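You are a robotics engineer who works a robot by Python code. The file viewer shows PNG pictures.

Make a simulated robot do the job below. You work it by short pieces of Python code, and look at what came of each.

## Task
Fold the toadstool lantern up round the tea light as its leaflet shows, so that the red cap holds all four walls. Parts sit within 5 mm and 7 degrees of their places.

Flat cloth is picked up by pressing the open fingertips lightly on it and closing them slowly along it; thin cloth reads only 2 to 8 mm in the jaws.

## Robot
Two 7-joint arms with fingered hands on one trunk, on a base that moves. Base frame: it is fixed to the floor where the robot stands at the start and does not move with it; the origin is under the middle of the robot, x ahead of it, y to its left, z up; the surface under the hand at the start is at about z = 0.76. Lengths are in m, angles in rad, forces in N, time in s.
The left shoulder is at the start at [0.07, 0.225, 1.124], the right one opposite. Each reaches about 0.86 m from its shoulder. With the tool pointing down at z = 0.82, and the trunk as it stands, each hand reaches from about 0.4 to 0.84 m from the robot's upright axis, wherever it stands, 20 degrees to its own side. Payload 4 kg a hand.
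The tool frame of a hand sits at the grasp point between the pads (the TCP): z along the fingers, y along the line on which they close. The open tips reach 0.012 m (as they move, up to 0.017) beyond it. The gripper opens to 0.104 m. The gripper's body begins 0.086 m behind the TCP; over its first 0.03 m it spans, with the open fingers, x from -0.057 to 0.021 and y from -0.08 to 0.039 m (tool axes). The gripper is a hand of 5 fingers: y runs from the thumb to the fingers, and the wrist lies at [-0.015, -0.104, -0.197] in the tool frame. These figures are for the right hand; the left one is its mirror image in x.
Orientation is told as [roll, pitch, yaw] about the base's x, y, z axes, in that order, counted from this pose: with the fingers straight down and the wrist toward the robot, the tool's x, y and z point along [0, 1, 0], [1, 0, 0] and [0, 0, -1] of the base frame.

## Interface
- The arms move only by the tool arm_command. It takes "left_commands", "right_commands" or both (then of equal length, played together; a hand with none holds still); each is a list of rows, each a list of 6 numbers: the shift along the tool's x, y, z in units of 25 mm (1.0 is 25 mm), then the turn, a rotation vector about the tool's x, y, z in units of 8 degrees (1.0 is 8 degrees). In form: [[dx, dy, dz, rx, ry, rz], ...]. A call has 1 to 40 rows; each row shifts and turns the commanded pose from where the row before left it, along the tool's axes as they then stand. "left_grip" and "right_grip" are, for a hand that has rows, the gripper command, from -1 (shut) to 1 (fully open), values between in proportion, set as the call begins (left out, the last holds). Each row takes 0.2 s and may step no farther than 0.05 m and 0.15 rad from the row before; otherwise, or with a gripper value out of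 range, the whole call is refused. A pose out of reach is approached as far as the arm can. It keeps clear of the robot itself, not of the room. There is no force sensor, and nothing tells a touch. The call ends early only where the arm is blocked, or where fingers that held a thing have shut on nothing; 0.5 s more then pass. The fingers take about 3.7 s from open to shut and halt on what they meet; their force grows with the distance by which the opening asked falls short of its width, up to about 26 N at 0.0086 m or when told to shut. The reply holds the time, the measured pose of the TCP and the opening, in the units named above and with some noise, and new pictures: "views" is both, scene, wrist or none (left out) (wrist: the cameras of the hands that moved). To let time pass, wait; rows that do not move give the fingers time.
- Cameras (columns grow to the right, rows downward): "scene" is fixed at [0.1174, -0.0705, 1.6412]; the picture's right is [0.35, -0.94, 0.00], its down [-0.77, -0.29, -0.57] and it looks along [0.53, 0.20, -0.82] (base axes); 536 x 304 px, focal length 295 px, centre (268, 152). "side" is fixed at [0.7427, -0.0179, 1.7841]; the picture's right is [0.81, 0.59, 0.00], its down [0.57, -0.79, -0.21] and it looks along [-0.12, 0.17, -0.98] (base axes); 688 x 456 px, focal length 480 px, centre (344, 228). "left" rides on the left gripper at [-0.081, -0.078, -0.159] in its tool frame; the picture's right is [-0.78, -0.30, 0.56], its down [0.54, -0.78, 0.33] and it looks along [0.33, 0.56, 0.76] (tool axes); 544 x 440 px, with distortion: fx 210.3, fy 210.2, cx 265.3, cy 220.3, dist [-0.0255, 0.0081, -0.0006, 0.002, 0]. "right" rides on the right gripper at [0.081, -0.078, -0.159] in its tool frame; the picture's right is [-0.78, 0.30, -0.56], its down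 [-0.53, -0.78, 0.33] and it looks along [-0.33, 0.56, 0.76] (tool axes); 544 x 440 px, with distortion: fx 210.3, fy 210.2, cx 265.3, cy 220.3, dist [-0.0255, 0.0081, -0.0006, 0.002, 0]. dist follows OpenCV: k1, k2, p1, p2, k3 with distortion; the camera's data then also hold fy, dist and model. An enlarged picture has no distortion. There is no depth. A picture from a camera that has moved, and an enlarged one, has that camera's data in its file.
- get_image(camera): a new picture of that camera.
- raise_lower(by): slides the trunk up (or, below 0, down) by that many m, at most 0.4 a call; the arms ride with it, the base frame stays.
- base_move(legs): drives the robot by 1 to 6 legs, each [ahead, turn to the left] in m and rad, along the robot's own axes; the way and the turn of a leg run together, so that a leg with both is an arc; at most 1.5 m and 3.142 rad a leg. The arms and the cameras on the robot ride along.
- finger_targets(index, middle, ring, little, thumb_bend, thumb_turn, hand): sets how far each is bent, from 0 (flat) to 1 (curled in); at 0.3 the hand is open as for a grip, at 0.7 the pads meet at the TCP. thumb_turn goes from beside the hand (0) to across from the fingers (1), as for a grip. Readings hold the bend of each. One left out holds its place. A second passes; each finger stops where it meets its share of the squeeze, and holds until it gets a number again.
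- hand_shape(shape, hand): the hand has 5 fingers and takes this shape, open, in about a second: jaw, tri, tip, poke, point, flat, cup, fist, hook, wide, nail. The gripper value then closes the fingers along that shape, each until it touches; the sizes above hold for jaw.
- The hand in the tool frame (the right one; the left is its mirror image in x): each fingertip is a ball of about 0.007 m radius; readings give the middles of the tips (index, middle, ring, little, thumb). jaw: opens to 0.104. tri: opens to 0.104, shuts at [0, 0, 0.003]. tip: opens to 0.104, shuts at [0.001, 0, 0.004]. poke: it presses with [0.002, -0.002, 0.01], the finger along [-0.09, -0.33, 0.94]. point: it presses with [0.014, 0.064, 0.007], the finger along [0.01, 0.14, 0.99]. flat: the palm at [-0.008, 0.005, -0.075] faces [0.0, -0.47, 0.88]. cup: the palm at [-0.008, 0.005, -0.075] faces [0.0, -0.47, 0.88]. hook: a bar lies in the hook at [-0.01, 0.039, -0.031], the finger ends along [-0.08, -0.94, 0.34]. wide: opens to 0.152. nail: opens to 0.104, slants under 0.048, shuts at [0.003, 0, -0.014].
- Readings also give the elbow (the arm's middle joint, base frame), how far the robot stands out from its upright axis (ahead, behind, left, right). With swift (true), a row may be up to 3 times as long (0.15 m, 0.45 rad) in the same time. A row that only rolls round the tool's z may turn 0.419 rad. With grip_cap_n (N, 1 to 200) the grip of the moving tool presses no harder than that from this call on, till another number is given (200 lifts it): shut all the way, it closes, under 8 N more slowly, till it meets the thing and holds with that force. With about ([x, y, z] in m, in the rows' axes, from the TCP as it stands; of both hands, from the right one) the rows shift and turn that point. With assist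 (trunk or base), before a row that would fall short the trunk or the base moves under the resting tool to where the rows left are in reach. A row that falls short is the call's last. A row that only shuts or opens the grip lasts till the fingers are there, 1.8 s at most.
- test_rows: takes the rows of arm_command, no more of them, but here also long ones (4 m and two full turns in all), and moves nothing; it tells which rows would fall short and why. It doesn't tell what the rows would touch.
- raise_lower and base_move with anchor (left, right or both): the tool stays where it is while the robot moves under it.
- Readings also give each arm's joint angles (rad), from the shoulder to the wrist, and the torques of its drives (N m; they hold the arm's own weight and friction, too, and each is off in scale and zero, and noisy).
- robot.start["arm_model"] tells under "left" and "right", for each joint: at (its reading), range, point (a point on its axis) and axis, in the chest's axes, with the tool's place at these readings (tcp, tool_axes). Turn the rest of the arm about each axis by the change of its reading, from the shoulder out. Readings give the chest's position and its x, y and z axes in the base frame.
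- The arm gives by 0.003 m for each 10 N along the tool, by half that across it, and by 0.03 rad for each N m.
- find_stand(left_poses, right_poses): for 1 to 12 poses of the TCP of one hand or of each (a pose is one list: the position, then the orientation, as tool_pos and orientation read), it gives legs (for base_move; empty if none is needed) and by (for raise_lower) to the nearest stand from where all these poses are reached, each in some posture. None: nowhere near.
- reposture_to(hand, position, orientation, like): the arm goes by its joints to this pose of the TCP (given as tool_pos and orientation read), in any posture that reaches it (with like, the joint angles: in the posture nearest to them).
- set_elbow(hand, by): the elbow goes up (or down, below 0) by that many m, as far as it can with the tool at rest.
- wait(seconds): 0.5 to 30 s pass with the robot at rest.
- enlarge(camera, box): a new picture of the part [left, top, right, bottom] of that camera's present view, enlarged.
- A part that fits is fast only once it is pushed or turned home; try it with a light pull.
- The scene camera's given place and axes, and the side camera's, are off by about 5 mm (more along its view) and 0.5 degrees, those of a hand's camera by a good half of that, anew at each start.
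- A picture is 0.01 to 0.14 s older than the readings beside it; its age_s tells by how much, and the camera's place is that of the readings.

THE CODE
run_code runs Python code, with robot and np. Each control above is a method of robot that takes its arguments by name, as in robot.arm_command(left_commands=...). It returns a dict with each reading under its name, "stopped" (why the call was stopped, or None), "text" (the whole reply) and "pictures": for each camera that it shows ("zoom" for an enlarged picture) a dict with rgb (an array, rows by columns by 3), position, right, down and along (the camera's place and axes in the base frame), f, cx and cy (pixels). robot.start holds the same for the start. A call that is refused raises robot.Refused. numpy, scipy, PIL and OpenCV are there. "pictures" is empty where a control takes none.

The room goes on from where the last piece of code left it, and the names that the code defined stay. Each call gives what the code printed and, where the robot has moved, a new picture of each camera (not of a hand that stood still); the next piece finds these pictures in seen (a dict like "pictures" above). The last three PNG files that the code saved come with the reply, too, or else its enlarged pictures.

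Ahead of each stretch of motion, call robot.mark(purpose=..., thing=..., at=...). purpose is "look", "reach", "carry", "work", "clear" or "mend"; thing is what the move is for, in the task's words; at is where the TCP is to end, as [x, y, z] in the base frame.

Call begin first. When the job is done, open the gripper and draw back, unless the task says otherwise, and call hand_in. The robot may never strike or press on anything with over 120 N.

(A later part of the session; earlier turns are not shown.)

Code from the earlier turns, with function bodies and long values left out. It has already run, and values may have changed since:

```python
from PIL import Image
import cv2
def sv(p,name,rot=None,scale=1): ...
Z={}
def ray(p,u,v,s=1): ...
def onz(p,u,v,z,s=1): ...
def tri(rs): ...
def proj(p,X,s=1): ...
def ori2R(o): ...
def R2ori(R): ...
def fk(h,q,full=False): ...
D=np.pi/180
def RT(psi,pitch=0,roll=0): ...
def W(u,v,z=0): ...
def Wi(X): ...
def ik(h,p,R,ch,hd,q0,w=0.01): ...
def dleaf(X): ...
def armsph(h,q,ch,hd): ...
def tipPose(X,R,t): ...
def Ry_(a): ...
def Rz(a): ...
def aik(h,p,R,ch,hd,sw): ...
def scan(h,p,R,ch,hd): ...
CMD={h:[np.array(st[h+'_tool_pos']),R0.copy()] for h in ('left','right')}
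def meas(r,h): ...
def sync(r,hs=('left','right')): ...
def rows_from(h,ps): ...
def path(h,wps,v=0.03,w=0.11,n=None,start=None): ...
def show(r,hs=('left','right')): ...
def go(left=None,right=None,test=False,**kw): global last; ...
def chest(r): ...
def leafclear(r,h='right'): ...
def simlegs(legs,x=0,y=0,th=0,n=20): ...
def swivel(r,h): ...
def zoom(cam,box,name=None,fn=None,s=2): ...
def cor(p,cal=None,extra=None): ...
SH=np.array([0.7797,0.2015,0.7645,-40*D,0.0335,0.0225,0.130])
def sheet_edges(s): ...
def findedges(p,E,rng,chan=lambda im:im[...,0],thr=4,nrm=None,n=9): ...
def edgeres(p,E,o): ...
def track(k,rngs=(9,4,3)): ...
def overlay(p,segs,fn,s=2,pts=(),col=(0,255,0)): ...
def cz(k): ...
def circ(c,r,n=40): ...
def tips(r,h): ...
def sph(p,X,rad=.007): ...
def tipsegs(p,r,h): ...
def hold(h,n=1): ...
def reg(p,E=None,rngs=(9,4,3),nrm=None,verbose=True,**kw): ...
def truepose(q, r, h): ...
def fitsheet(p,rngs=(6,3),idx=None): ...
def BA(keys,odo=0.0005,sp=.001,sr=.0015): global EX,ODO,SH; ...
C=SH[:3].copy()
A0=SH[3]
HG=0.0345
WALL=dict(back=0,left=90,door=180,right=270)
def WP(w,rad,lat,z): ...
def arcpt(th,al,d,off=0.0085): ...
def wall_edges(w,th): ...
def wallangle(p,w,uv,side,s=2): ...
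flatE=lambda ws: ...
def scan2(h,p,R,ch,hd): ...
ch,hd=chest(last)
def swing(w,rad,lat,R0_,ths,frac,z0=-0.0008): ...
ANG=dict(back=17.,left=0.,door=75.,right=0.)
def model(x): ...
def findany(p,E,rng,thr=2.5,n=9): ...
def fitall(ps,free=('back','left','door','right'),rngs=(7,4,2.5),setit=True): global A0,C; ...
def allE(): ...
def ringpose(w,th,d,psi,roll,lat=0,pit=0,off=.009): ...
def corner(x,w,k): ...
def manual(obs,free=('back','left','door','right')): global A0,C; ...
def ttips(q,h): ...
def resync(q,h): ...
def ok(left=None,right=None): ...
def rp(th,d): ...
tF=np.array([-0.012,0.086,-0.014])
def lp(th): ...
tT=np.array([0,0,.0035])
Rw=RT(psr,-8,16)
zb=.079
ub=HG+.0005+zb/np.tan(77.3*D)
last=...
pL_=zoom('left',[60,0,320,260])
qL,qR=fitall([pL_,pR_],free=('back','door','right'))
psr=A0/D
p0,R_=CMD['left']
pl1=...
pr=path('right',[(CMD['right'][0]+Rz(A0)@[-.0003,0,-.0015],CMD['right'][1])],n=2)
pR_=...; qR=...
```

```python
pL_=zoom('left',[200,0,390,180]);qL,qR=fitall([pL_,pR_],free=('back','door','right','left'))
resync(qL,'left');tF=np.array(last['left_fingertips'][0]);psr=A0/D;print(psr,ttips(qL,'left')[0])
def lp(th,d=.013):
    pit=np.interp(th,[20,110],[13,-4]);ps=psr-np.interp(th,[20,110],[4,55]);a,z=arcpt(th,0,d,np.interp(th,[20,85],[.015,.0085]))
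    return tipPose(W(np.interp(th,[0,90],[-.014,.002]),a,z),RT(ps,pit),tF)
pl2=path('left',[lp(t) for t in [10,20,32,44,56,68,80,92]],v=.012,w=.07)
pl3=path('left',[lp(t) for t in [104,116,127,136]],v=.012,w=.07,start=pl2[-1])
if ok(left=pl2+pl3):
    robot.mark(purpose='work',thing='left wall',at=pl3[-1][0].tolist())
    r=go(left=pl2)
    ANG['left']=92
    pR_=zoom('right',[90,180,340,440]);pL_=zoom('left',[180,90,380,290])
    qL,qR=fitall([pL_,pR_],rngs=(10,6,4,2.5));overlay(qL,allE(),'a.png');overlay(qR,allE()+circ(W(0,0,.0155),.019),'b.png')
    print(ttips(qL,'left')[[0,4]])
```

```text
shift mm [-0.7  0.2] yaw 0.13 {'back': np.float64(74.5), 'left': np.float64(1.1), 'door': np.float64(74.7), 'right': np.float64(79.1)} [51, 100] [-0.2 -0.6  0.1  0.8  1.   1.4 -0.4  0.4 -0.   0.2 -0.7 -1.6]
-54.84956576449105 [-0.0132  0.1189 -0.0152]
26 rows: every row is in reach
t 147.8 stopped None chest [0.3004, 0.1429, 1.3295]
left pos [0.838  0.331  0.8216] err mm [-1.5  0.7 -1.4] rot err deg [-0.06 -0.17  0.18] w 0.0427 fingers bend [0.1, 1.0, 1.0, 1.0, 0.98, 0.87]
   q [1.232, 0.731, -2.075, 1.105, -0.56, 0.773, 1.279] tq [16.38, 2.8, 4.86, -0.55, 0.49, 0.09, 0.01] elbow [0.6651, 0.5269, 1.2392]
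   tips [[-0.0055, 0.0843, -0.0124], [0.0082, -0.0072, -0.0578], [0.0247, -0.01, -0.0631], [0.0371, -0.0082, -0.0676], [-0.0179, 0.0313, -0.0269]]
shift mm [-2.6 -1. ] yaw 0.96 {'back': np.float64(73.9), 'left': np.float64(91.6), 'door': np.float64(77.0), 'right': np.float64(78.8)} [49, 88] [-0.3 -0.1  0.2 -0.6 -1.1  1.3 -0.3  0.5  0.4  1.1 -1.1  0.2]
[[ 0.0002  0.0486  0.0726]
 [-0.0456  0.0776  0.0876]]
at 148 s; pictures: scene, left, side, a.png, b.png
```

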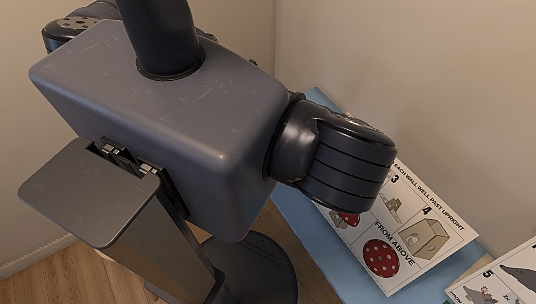

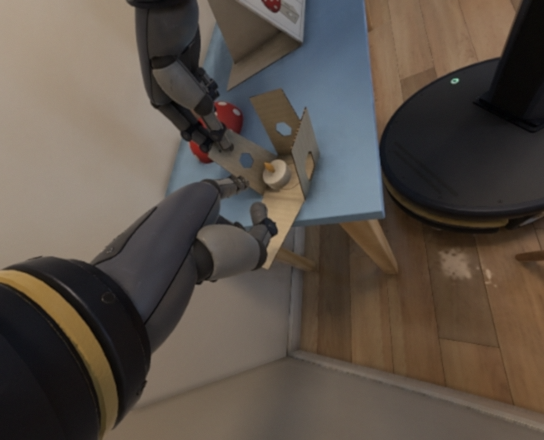

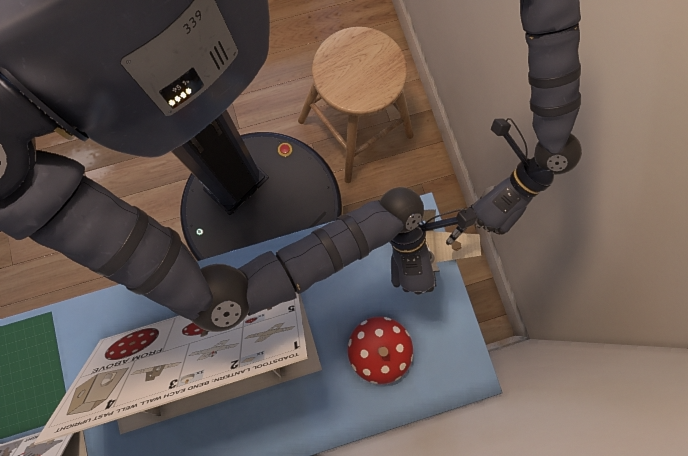

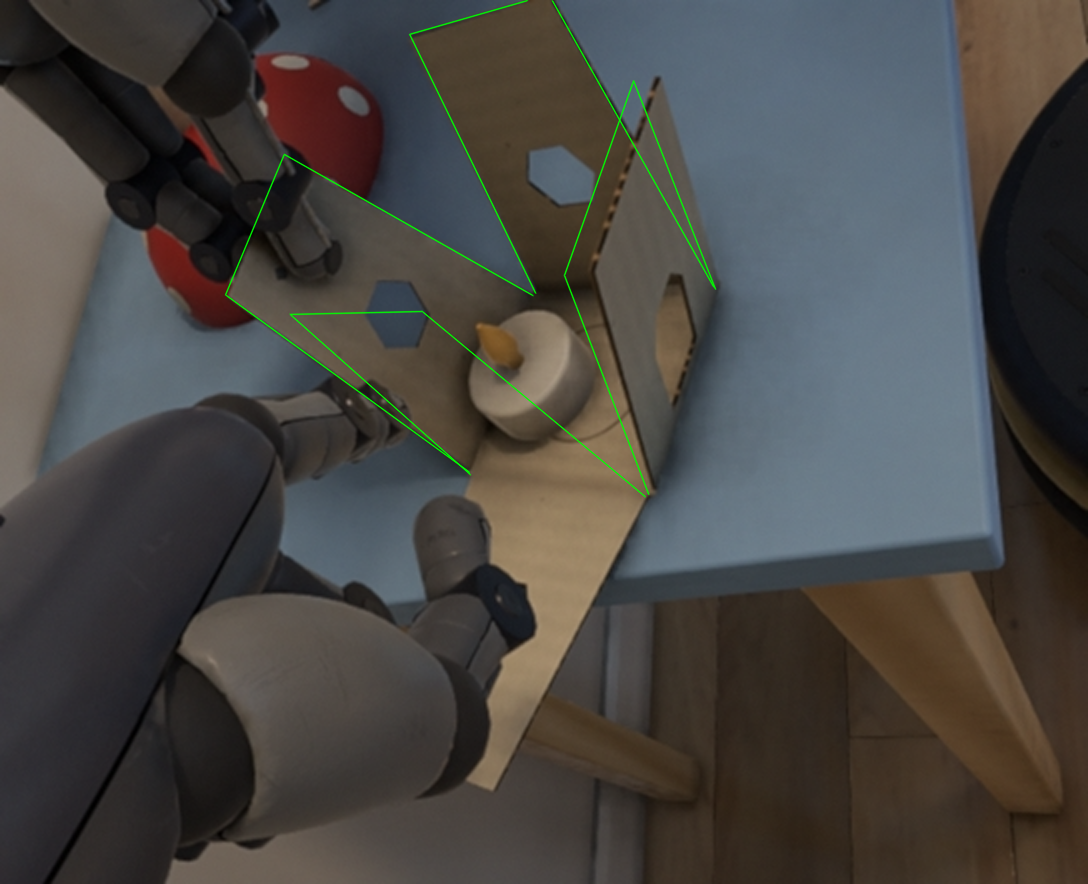

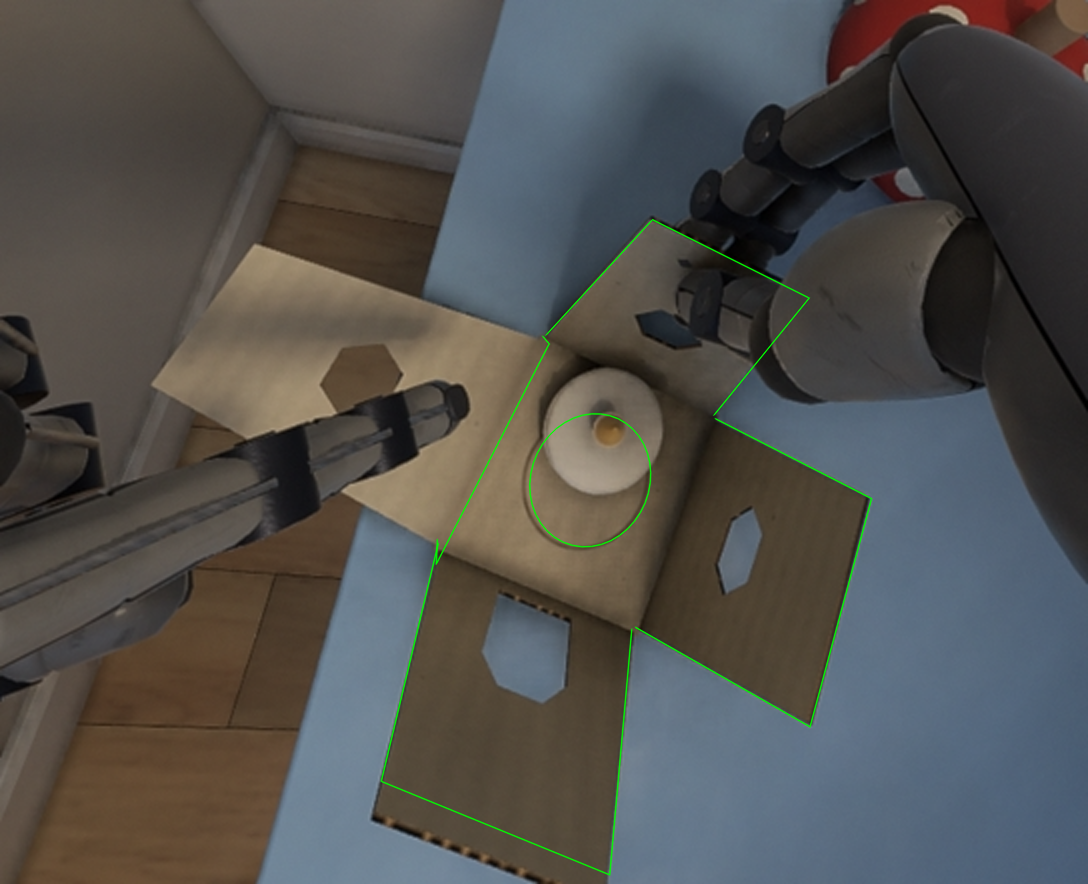

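```python
ANG['left']=12;ANG['door']=71
manual([(pR_,'left',1,(256,243),2),(pR_,'left',2,(152,385),2),(pR_,'door',1,(374,816),2),(pL_,'door',1,(597,266),2),(pL_,'left',2,(495,789),2),(pR_,'right',1,(810,726),2),(pR_,'right',2,(870,498),2),(pR_,'back',3,(546,336),2),(pL_,'door',0,(653,490),2),(pL_,'door',3,(715,288),2)],free=('left','door','right'))
qL,qR=fitall([pL_,pR_],rngs=(4,2.5));overlay(qL,allE(),'a.png')
tea=onz(qR,603,431,C[2]+.0155,2);print('tea',Wi(tea),Wi(onz(qL,518,366,C[2]+.0155,2)),C,A0/D);show(last,['right']);print(ttips(qR,'right')[[0,1,4]])
overlay(qR,allE()+circ(tea,.019),'b.png')
```

```text
manual shift [-0.4 -1.3] 0.9025103896999392 [73.9467  7.7349 74.0355 79.4519] [ 0.  2.  1.  0.  0.  4. -5.  2. -2.  2.  1. -0. -0. -1. -1.  3. -2. -1. -0. -3.]
shift mm [-0.2  0.5] yaw -0.09 {'back': np.float64(73.2), 'left': np.float64(8.3), 'door': np.float64(73.9), 'right': np.float64(79.1)} [66, 93] [-0.6 -0.1 -0.1 -0.5  0.5 -0.9 -0.1  0.4 -0.1  1.4 -0.1  1. ]
tea [0.0146 0.0031 0.0155] [0.0169 0.0023 0.0155] [0.7787 0.22   0.7607] -53.0785099455779
t 147.8 stopped None chest [0.3004, 0.1429, 1.3295]
right pos [0.8149 0.1728 0.8419] err mm [1.4 1.  1.9] rot err deg [-0.09  0.01 -0.02] w 0.0001 tri bend [0.7, 0.7, 1.0, 1.0, 0.7, 1.0]
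   q [0.794, -0.054, -1.487, 1.215, 0.23, -1.47, 2.239] tq [11.54, -5.06, 4.36, 6.6, -0.35, -0.28, -0.32] elbow [0.5753, -0.0845, 1.0996]
   tips [[0.0083, 0.0056, 0.0036], [-0.008, 0.0052, 0.0042], [-0.025, -0.0046, -0.0663], [-0.0368, -0.0068, -0.0702], [0.0004, -0.0064, 0.0033]]
[[ 0.0644  0.0098  0.0792]
 [ 0.0638 -0.0057  0.0741]
 [ 0.0525  0.0018  0.0789]]
at 148 s; pictures: a.png, b.png
```

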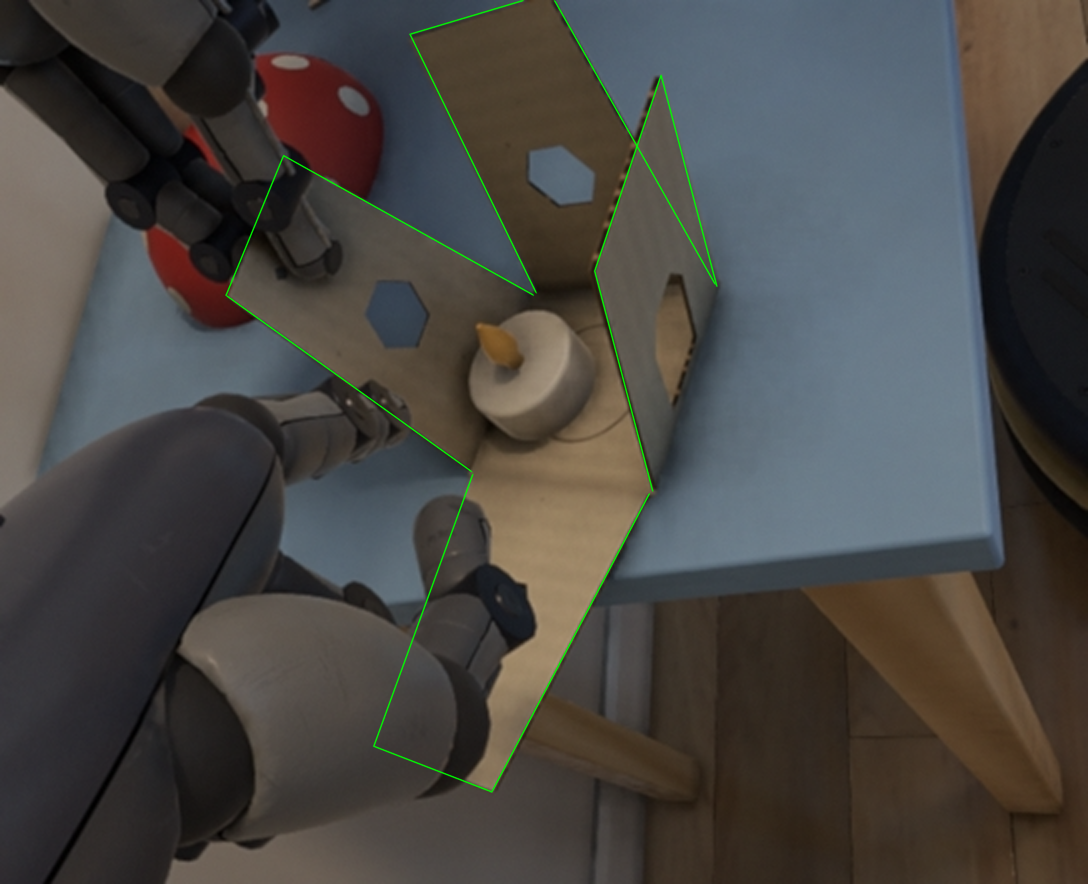

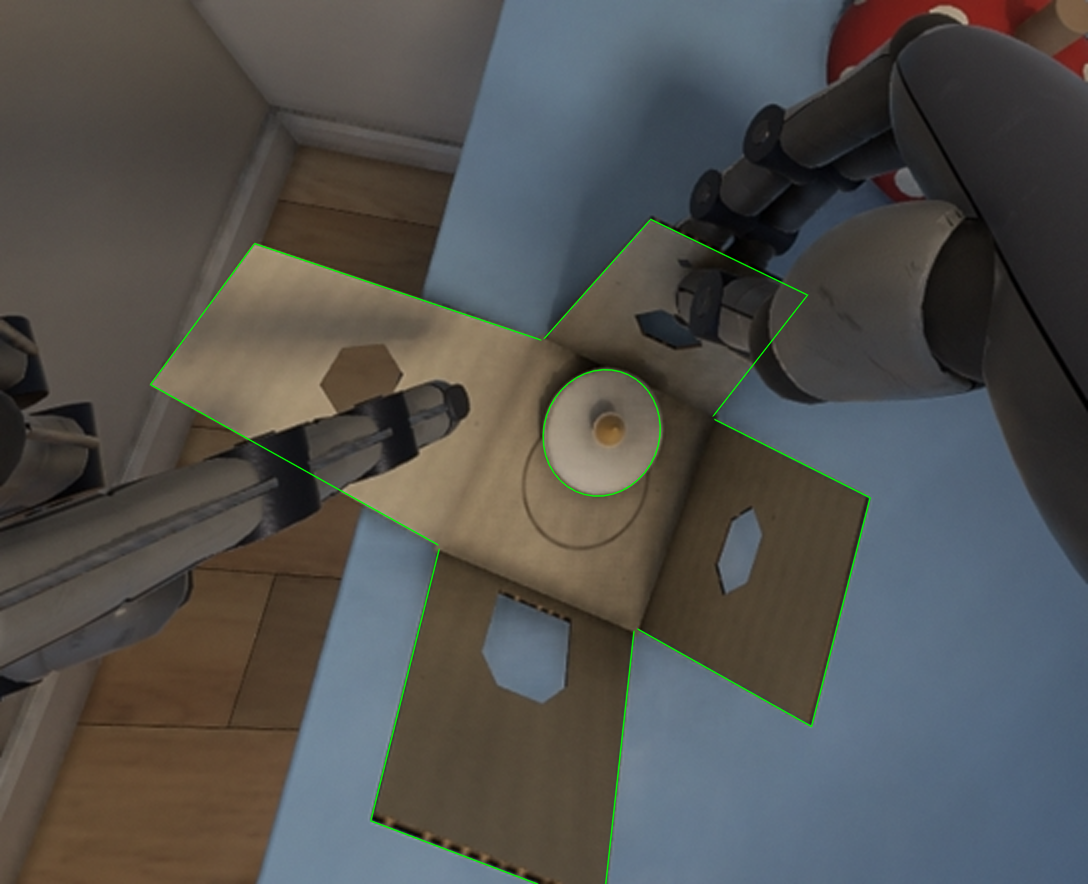

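```python
import inspect
z1=zoom('right',[90,180,340,440],'a','a.png') if False else None
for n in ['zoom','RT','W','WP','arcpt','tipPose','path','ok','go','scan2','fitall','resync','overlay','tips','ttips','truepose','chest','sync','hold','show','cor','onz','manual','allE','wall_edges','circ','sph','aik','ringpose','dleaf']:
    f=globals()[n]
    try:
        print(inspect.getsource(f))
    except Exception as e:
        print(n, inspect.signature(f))
```

```text
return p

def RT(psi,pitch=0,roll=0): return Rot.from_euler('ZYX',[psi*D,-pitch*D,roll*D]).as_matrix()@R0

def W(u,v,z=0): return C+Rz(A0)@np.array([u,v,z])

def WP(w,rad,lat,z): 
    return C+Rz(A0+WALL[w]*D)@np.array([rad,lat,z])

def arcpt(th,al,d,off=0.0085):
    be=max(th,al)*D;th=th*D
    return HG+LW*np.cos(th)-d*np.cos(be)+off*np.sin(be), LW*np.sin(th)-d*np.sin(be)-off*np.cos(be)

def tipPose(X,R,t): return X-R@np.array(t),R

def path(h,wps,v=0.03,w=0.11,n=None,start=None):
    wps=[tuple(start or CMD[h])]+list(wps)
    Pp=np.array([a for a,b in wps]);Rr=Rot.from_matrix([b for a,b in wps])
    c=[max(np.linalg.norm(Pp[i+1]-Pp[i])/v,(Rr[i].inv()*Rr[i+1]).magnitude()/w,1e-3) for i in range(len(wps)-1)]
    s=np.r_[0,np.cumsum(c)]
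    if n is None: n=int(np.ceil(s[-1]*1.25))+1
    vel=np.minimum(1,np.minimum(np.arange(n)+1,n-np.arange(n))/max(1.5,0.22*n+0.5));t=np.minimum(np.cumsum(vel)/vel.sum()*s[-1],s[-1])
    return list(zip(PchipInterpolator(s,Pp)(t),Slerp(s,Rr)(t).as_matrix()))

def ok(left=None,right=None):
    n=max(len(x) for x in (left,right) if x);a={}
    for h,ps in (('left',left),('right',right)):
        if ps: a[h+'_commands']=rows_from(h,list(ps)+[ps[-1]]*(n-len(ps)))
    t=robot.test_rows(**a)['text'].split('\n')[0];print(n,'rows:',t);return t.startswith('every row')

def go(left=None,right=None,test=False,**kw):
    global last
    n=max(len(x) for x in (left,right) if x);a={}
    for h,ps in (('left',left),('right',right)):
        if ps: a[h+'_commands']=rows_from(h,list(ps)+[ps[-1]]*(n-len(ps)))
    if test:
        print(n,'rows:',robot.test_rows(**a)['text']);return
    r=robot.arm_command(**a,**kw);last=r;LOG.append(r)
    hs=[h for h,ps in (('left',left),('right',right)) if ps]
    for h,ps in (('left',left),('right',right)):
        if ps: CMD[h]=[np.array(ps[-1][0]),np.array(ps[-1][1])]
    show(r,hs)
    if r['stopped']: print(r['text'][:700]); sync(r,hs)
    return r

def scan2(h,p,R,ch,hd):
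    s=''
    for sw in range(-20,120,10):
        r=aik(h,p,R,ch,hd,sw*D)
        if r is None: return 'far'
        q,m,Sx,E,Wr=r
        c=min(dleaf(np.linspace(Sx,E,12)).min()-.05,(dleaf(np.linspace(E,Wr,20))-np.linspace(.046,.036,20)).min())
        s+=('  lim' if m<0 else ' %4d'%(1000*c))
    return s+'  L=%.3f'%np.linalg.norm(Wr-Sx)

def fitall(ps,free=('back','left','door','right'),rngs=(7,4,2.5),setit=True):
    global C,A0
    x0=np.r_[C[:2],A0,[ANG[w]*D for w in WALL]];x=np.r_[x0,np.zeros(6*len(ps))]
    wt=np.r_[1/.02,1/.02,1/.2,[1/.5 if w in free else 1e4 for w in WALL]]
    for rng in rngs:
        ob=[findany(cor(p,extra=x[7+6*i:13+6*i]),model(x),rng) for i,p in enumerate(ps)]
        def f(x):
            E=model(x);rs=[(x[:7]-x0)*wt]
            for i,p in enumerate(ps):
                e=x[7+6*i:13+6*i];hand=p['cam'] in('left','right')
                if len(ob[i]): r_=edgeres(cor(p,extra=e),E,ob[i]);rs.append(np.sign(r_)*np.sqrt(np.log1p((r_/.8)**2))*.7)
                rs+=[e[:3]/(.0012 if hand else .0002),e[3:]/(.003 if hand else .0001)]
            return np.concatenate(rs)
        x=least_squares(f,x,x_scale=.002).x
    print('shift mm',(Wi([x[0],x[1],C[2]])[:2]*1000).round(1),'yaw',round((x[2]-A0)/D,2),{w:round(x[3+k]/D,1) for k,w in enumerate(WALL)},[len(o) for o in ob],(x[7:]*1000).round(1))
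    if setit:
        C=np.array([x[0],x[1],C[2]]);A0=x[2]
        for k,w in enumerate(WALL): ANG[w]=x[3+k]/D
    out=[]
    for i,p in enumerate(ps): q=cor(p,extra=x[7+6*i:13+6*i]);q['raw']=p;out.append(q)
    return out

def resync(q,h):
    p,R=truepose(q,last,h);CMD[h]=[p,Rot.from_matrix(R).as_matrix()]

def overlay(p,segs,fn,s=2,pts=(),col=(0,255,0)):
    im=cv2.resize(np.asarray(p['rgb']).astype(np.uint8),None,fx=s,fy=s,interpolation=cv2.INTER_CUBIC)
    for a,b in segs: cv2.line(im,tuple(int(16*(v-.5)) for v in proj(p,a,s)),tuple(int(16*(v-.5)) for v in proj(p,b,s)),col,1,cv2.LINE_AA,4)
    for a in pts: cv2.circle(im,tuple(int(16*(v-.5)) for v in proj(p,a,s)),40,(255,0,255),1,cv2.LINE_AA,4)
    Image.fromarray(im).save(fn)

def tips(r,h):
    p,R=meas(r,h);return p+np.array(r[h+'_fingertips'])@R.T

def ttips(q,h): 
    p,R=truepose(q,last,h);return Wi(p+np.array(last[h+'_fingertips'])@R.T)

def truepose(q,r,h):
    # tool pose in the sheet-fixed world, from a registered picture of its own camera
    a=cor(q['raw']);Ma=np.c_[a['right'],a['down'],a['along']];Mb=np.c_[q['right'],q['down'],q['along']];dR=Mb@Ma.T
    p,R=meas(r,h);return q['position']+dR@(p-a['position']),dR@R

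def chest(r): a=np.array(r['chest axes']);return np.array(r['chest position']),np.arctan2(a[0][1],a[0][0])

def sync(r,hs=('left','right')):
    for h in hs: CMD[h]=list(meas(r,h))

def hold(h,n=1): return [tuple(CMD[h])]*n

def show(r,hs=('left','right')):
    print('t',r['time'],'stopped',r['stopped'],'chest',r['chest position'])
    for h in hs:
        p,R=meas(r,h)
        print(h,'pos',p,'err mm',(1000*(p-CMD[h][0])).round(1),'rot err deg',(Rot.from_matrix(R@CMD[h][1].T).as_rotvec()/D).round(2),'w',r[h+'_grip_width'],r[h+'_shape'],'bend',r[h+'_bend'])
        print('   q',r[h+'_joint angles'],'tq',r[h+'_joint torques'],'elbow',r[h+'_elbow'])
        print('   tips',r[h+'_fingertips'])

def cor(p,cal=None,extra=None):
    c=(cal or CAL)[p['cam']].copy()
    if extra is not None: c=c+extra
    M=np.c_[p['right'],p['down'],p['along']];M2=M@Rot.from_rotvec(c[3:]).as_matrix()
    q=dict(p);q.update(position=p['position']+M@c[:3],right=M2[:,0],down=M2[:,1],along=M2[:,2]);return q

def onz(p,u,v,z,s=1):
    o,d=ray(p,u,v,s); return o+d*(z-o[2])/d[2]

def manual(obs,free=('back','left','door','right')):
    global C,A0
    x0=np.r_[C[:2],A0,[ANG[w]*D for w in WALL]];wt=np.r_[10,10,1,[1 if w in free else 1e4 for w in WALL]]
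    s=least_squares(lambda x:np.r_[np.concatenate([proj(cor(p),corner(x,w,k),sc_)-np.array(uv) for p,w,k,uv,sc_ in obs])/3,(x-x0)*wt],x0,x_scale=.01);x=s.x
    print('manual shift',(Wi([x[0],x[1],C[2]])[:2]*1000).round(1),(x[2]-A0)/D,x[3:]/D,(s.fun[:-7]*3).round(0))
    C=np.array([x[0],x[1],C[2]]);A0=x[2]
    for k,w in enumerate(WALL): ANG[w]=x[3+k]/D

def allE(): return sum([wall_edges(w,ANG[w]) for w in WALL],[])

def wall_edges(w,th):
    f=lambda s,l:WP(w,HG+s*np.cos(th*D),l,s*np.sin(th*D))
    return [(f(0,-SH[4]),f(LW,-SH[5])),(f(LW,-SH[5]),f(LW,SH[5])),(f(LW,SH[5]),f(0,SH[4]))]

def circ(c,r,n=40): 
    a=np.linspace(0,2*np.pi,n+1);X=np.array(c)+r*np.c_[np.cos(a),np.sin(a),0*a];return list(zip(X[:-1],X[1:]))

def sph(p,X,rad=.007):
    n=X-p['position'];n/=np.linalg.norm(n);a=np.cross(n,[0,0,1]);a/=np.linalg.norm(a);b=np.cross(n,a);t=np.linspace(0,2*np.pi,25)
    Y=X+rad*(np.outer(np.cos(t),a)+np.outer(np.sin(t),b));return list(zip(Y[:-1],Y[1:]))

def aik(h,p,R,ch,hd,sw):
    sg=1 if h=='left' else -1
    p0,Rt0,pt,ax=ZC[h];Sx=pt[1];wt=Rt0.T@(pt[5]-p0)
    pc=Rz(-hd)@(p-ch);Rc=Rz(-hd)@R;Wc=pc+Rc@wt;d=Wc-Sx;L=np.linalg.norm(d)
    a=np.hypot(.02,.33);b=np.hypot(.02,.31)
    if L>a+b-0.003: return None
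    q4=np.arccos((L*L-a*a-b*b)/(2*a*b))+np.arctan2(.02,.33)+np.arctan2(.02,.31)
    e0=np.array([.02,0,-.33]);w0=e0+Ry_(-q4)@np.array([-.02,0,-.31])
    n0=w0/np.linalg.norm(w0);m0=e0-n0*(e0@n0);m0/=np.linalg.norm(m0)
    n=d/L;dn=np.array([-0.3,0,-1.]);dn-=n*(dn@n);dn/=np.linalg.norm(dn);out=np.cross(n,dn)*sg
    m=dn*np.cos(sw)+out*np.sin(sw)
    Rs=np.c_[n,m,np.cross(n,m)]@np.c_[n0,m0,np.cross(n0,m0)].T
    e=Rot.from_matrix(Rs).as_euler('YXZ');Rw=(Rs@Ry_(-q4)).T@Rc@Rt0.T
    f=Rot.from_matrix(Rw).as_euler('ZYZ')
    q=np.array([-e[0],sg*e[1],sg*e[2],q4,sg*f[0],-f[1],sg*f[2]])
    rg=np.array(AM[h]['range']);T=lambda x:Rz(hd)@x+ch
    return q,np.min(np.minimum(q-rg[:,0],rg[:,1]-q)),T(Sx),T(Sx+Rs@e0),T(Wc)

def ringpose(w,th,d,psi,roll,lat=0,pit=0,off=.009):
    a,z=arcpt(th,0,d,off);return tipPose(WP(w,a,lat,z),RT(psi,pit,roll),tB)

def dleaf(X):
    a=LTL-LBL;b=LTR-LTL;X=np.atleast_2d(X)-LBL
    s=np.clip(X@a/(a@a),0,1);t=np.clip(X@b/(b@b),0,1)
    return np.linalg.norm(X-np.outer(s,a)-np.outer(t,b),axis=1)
at 148 s; pictures: none, as the robot has not moved
```

```python
pR=zoom('right',[90,180,340,440],'pR','a.png')
pL=zoom('left',[180,90,380,290],'pL','b.png')
s=robot.get_image(camera='side')['pictures']['side']
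Image.fromarray(cv2.resize(np.asarray(s['rgb']).astype(np.uint8),None,fx=2,fy=2,interpolation=cv2.INTER_CUBIC)).save('c.png')
show(last)
print(WALL,SH,ANG,C,A0/D)
```

```text
t 147.8 stopped None chest [0.3004, 0.1429, 1.3295]
left pos [0.838  0.331  0.8216] err mm [-1.5  0.7 -1.4] rot err deg [-0.06 -0.17  0.18] w 0.0427 fingers bend [0.1, 1.0, 1.0, 1.0, 0.98, 0.87]
   q [1.232, 0.731, -2.075, 1.105, -0.56, 0.773, 1.279] tq [16.38, 2.8, 4.86, -0.55, 0.49, 0.09, 0.01] elbow [0.6651, 0.5269, 1.2392]
   tips [[-0.0055, 0.0843, -0.0124], [0.0082, -0.0072, -0.0578], [0.0247, -0.01, -0.0631], [0.0371, -0.0082, -0.0676], [-0.0179, 0.0313, -0.0269]]
right pos [0.8149 0.1728 0.8419] err mm [1.4 1.  1.9] rot err deg [-0.09  0.01 -0.02] w 0.0001 tri bend [0.7, 0.7, 1.0, 1.0, 0.7, 1.0]
   q [0.794, -0.054, -1.487, 1.215, 0.23, -1.47, 2.239] tq [11.54, -5.06, 4.36, 6.6, -0.35, -0.28, -0.32] elbow [0.5753, -0.0845, 1.0996]
   tips [[0.0083, 0.0056, 0.0036], [-0.008, 0.0052, 0.0042], [-0.025, -0.0046, -0.0663], [-0.0368, -0.0068, -0.0702], [0.0004, -0.0064, 0.0033]]
{'back': 0, 'left': 90, 'door': 180, 'right': 270} [ 0.785   0.2044  0.7607 -0.7062  0.0337  0.0229  0.13  ] {'back': np.float64(73.17890187745466), 'left': np.float64(8.297303492812398), 'door': np.float64(73.9406530949985), 'right': np.float64(79.05904070051307)} [0.7787 0.22   0.7607] -53.0785099455779
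at 148 s; pictures: a.png, b.png, c.png
```

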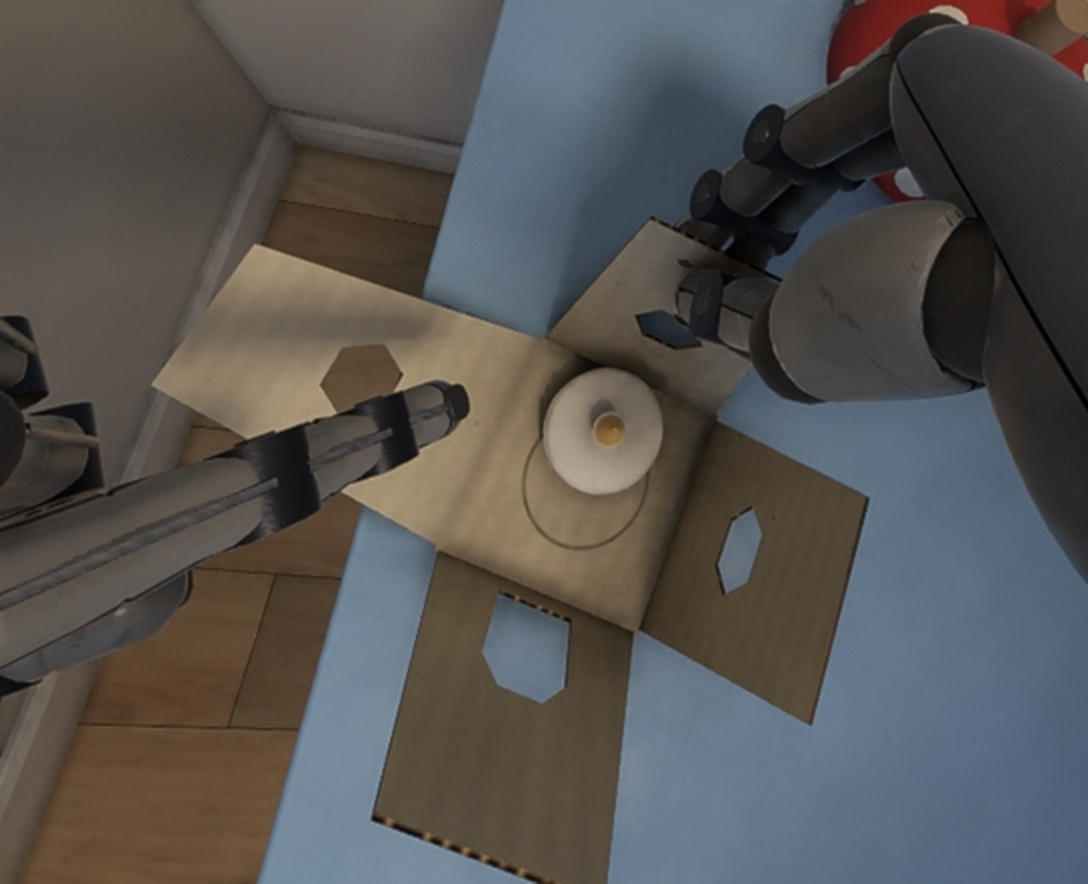

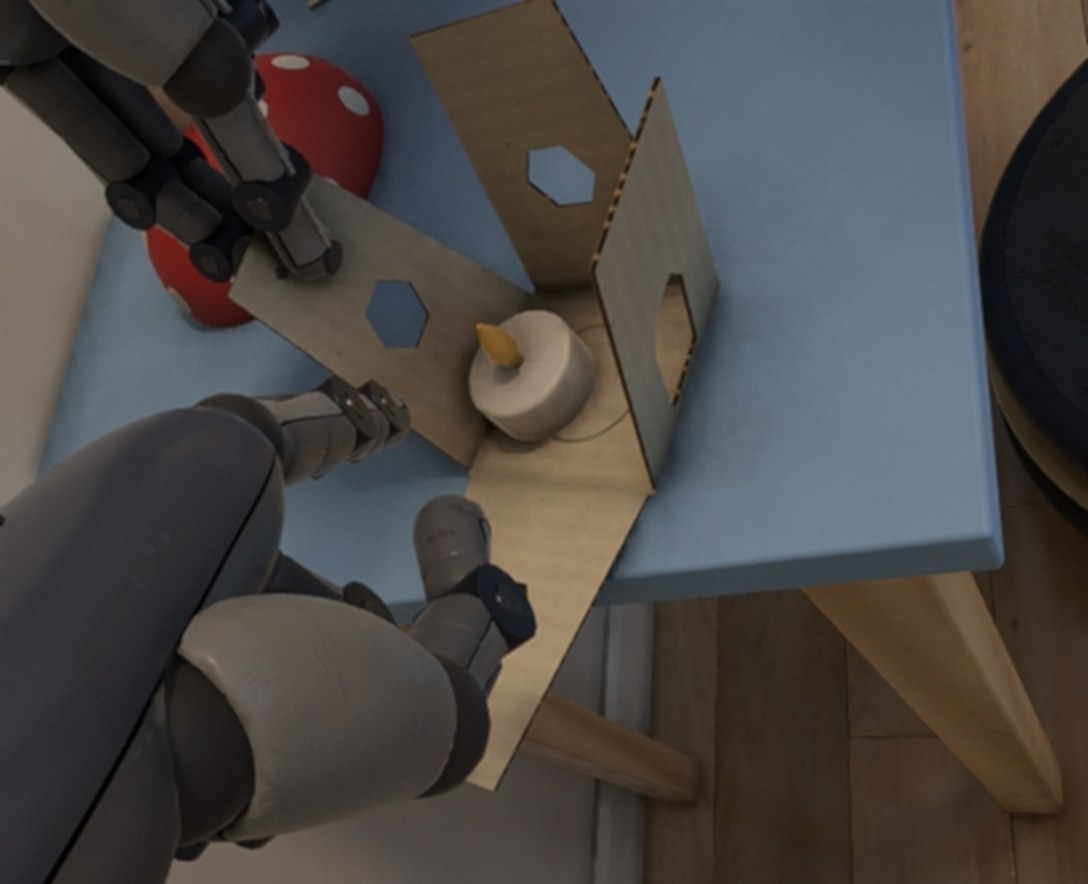

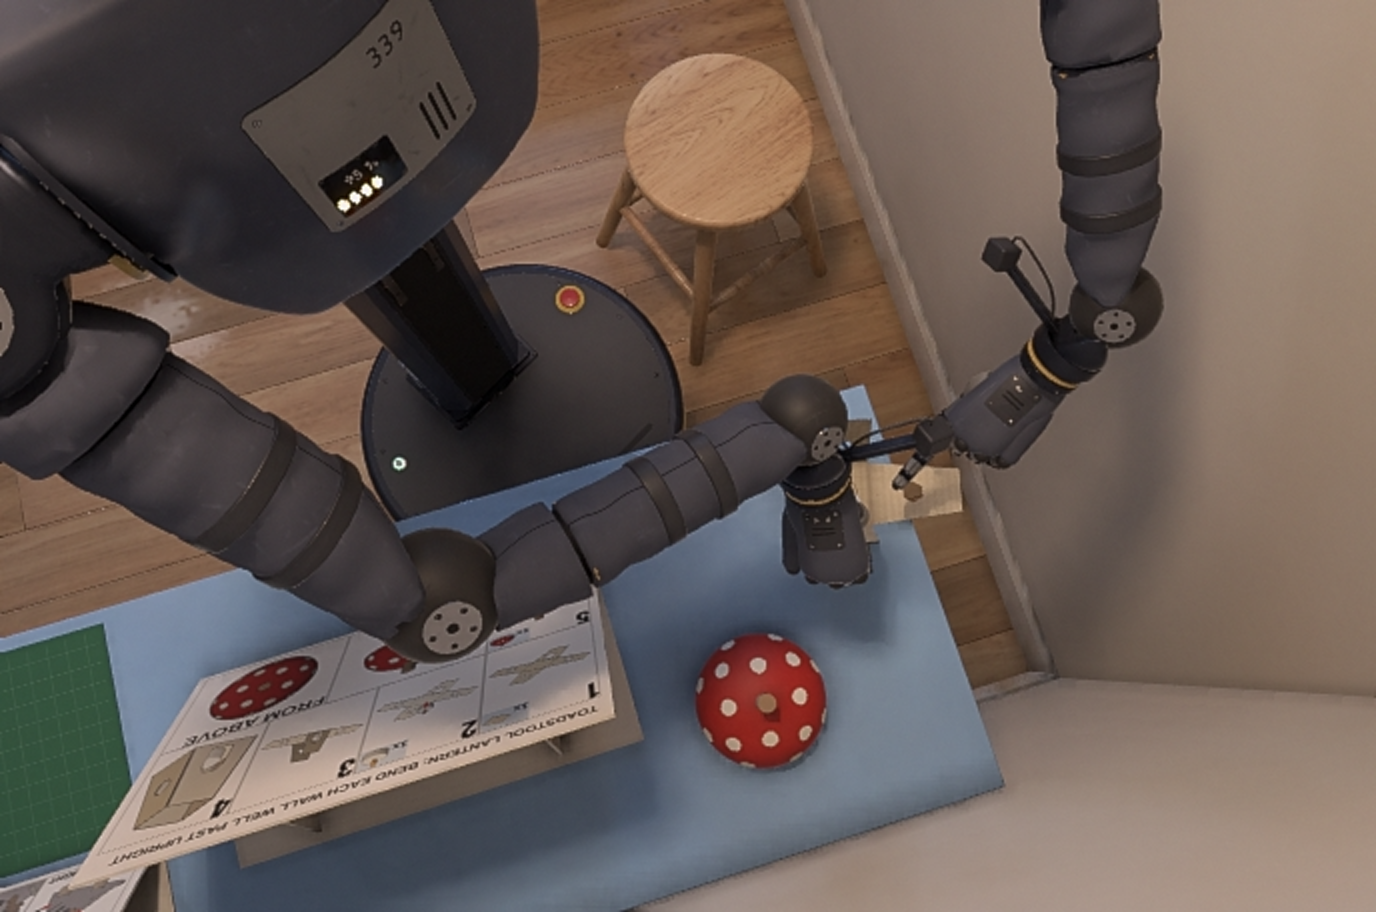

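```python
print(list(Z.keys()))
p=zoom('side',[20,280,320,450],'lf',None)
Image.fromarray(cv2.resize(np.asarray(p['rgb']).astype(np.uint8)[::-1,::-1],None,fx=2,fy=2,interpolation=cv2.INTER_CUBIC)).save('a.png')
import os;print(os.listdir('.'))
```

```text
['sheet', 'cap', 'L', 'R', 'S', 'Lcap', 'Lth', 'Lf', 'Sh', 'sLh', 'sRh', 'sroom', 'R2', 'R3', 'L3', 'Rtea', 's2', 'l2', 'R4', 'L4', 'R5', 'R6', 'R7', 'L5', 'pR', 'pL']
['now.json', '.link', '.new', 'a.png', '.mark', 'c.png', '.shown', 'printed.txt', 'pics', 'b.png']
at 148 s; pictures: a.png
```

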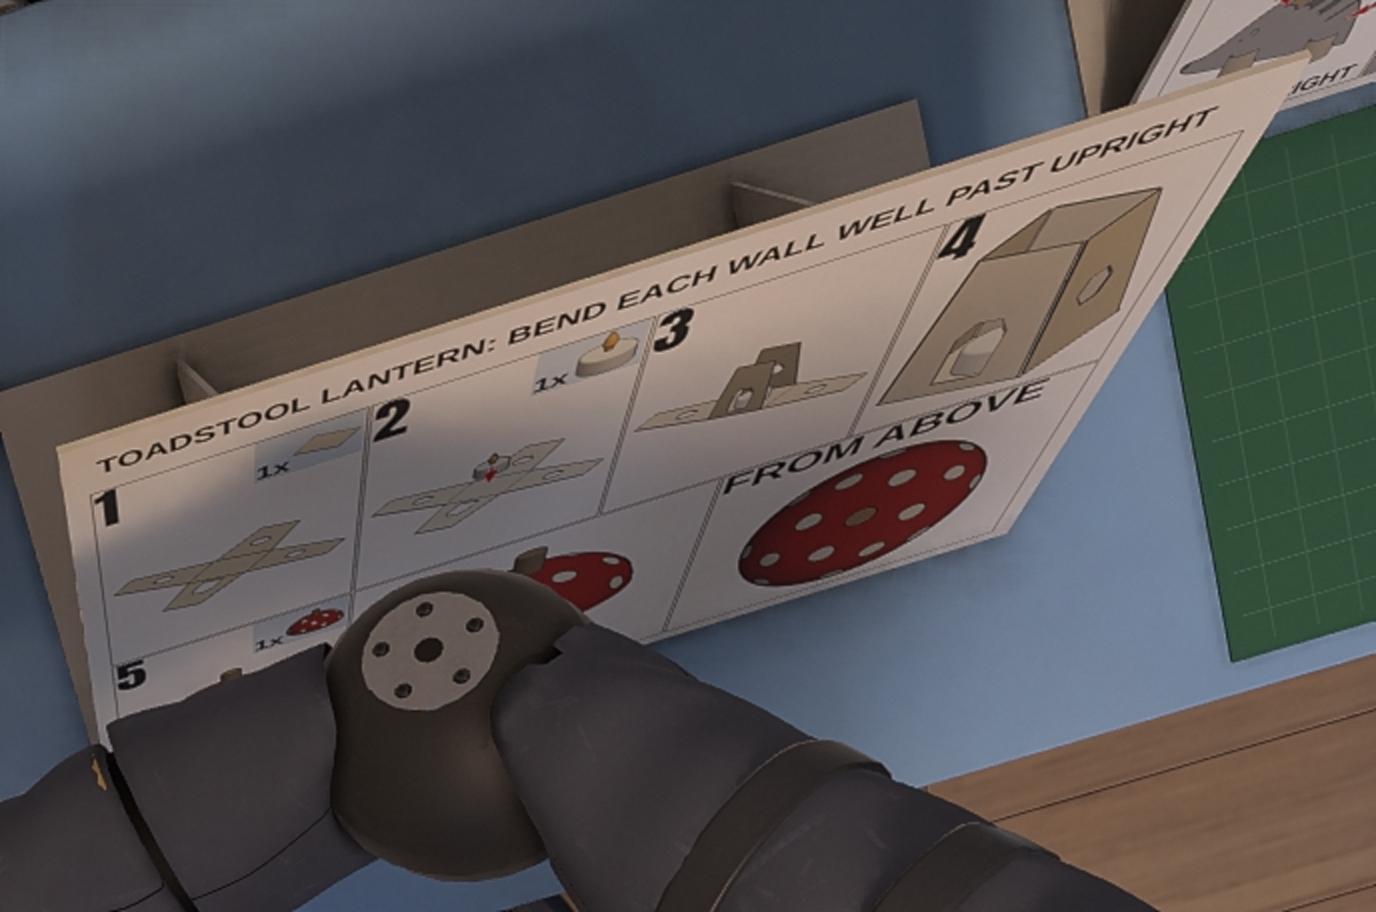

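```python
sv(Z['Lf'],'a.png',0,2);sv(Z['Lcap'],'b.png',0,2);sv(Z['R'],'c.png',0,2)
```

```text
at 148 s; pictures: a.png, b.png, c.png
```

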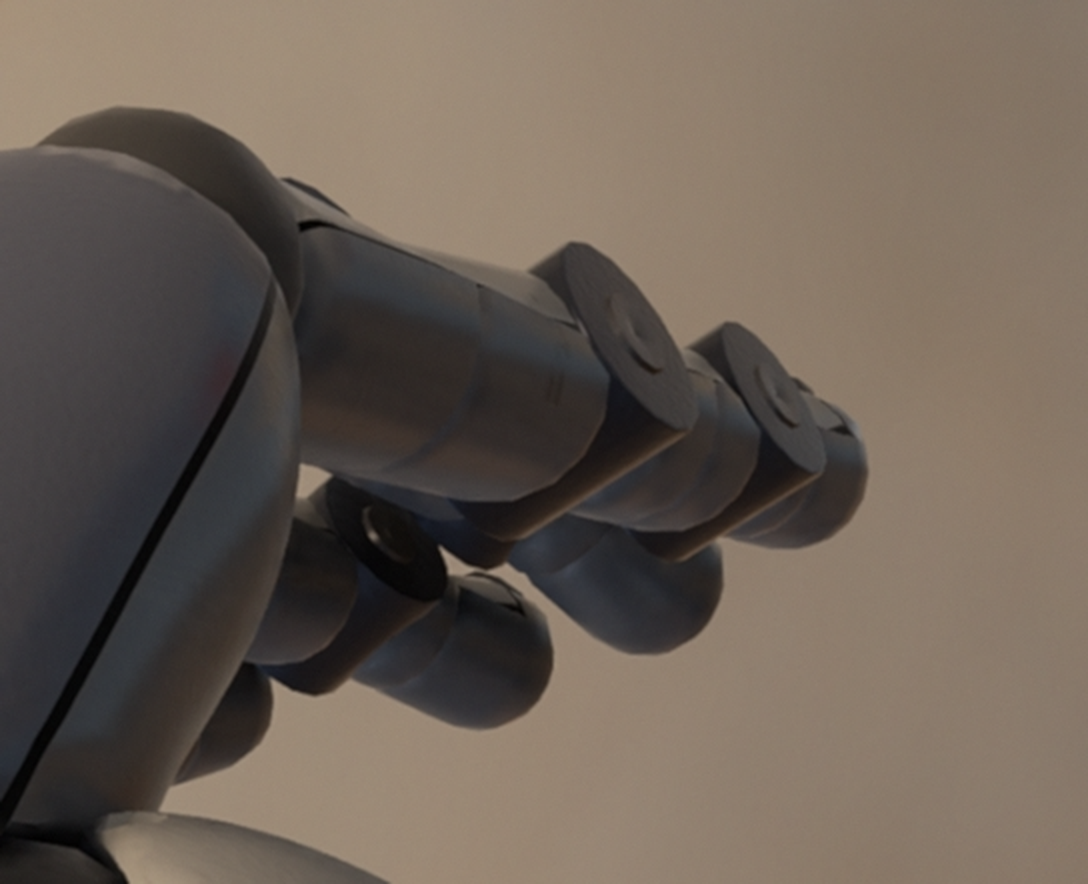

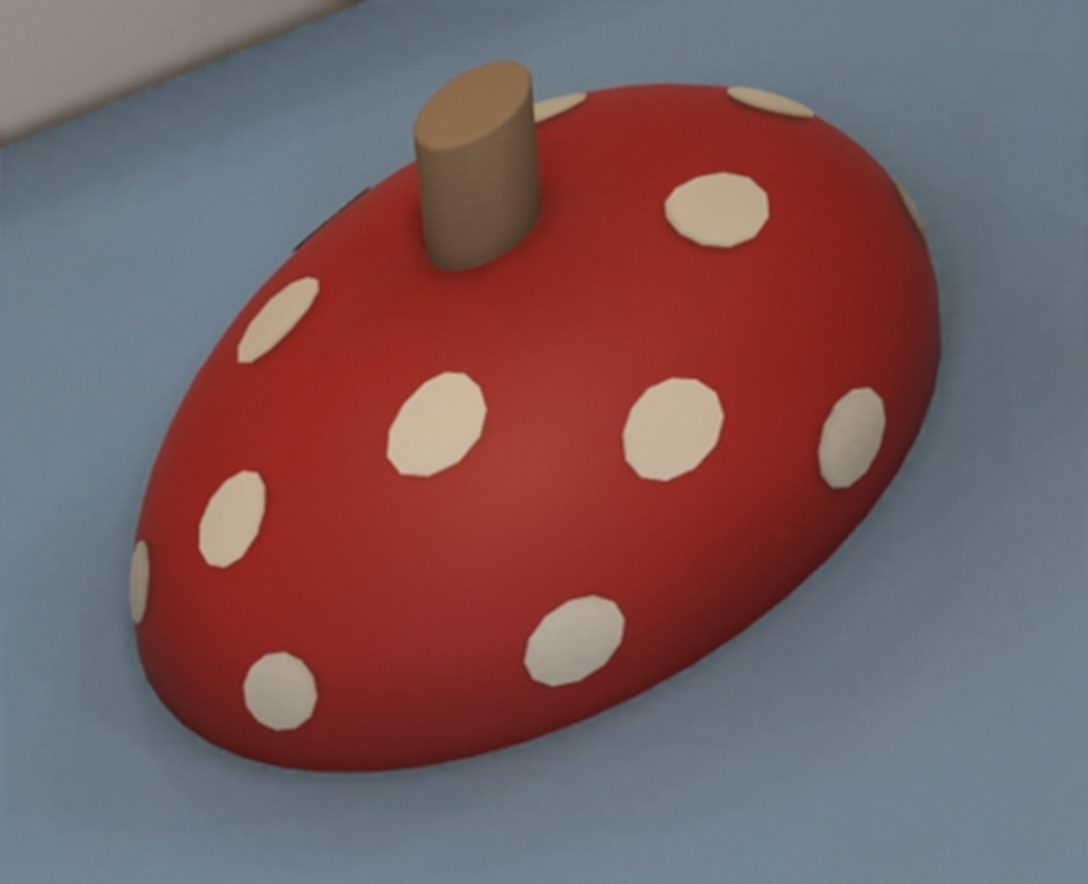

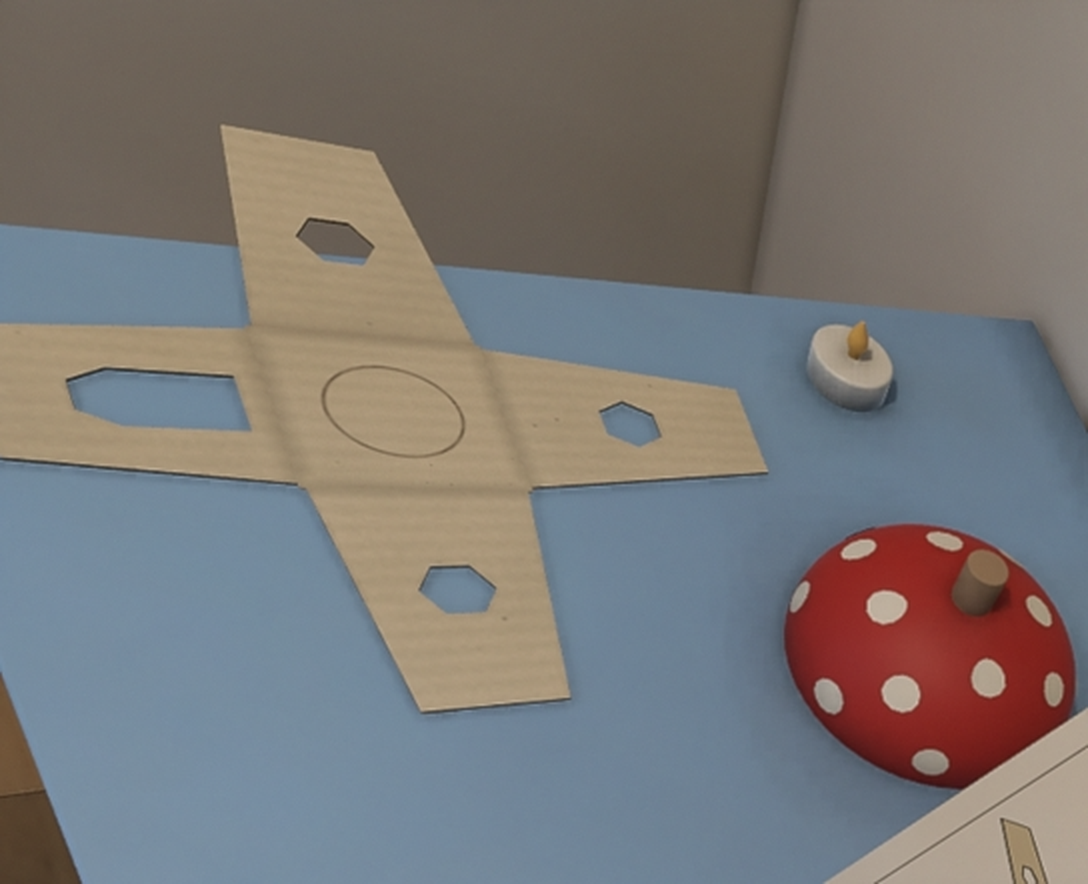

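```python
qs=fitall([pR,pL]);qR,qL=qs
ch,hd=chest(last)
pRt,RRt=truepose(qR,last,'right');pLt,RLt=truepose(qL,last,'left')
print('R tcp',Wi(pRt).round(4),'cam',Wi(qR['position']).round(3),'wrist',Wi(pRt+RRt@[-.015,-.104,-.197]).round(3))
print(ttips(qR,'right').round(4));print(ttips(qL,'left').round(4))
print('CMD-true R',(CMD['right'][0]-pRt)*1000,'L',(CMD['left'][0]-pLt)*1000)
print('now ',scan2('right',*CMD['right'],ch,hd))
for piv in (0.06,0.03,0.0):
  for dy in (20,35):
    P=W(piv,0,0);Q=Rz(dy*D)
    p=P+Q@(CMD['right'][0]-P);R=Q@CMD['right'][1];Cn=P+Q@(C-P)
    for dz in (0,-.07):
        print(piv,dy,dz,Cn[:2].round(3),scan2('right',p,R,ch+[0,0,dz],hd))
```

```text
shift mm [ 0. -0.] yaw 0.02 {'back': np.float64(73.2), 'left': np.float64(8.3), 'door': np.float64(73.9), 'right': np.float64(79.1)} [93, 67] [ 0.   0.4 -0.1  1.4 -0.2  0.9 -0.6 -0.1 -0.2 -0.5  0.6 -0.8]
R tcp [0.0593 0.0006 0.0811] cam [0.008 0.034 0.264] wrist [-0.016 -0.071  0.279]
[[ 0.0644  0.0098  0.0792]
 [ 0.0638 -0.0057  0.0742]
 [ 0.0639 -0.0418  0.1378]
 [ 0.0622 -0.0543  0.1386]
 [ 0.0525  0.0017  0.079 ]]
[[ 0.0013  0.0495  0.0729]
 [-0.0516  0.1248  0.1192]
 [-0.0416  0.1381  0.1246]
 [-0.0313  0.1453  0.1291]
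 [-0.0441  0.0792  0.0879]]
CMD-true R [-1.3294 -1.0717 -1.7857] L [ 1.1625 -0.6989  0.9859]
now    lim  lim  183  170  156  142  127  112  100   93   94  104  114  128  L=0.549
0.06 20 0 [0.764 0.205]   lim  lim  161  149  137  125  114   98   85   77   80   90   98  110  L=0.531
0.06 20 -0.07 [0.764 0.205]   lim  lim  149  132  116   92   71   53   40   33   32   48   71   87  L=0.497
0.06 35 0 [0.758 0.191]   lim  152  142  132  120  110  100   90   77   70   75   79   86   97  L=0.526
0.06 35 -0.07 [0.758 0.191]   lim  lim  131  117  102   84   63   45   33   25   26   45   63   77  L=0.491
0.03 20 0 [0.772 0.212]   lim  lim  164  151  139  127  115  101   88   81   84   93  101  113  L=0.540
0.03 20 -0.07 [0.772 0.212]   lim  lim  151  134  117   94   73   56   44   36   36   50   73   89  L=0.506
0.03 35 0 [0.768 0.205]   lim  lim  149  137  125  114  104   95   83   77   81   84   92  103  L=0.540
0.03 35 -0.07 [0.768 0.205]   lim  lim  136  120  105   87   67   50   38   31   32   49   66   81  L=0.506
0.0 20 0 [0.779 0.22 ]   lim  lim  167  154  141  128  117  104   93   86   89   96  105  117  L=0.549
0.0 20 -0.07 [0.779 0.22 ]   lim  lim  153  135  118   96   76   60   48   41   40   54   75   92  L=0.515
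0.0 35 0 [0.779 0.22 ]   lim  lim  155  143  131  119  108   99   90   85   86   90   99  111  L=0.554
0.0 35 -0.07 [0.779 0.22 ]   lim  lim  142  125  108   92   72   56   45   38   39   54   71   87  L=0.521
at 148 s; pictures: none, as the robot has not moved
```

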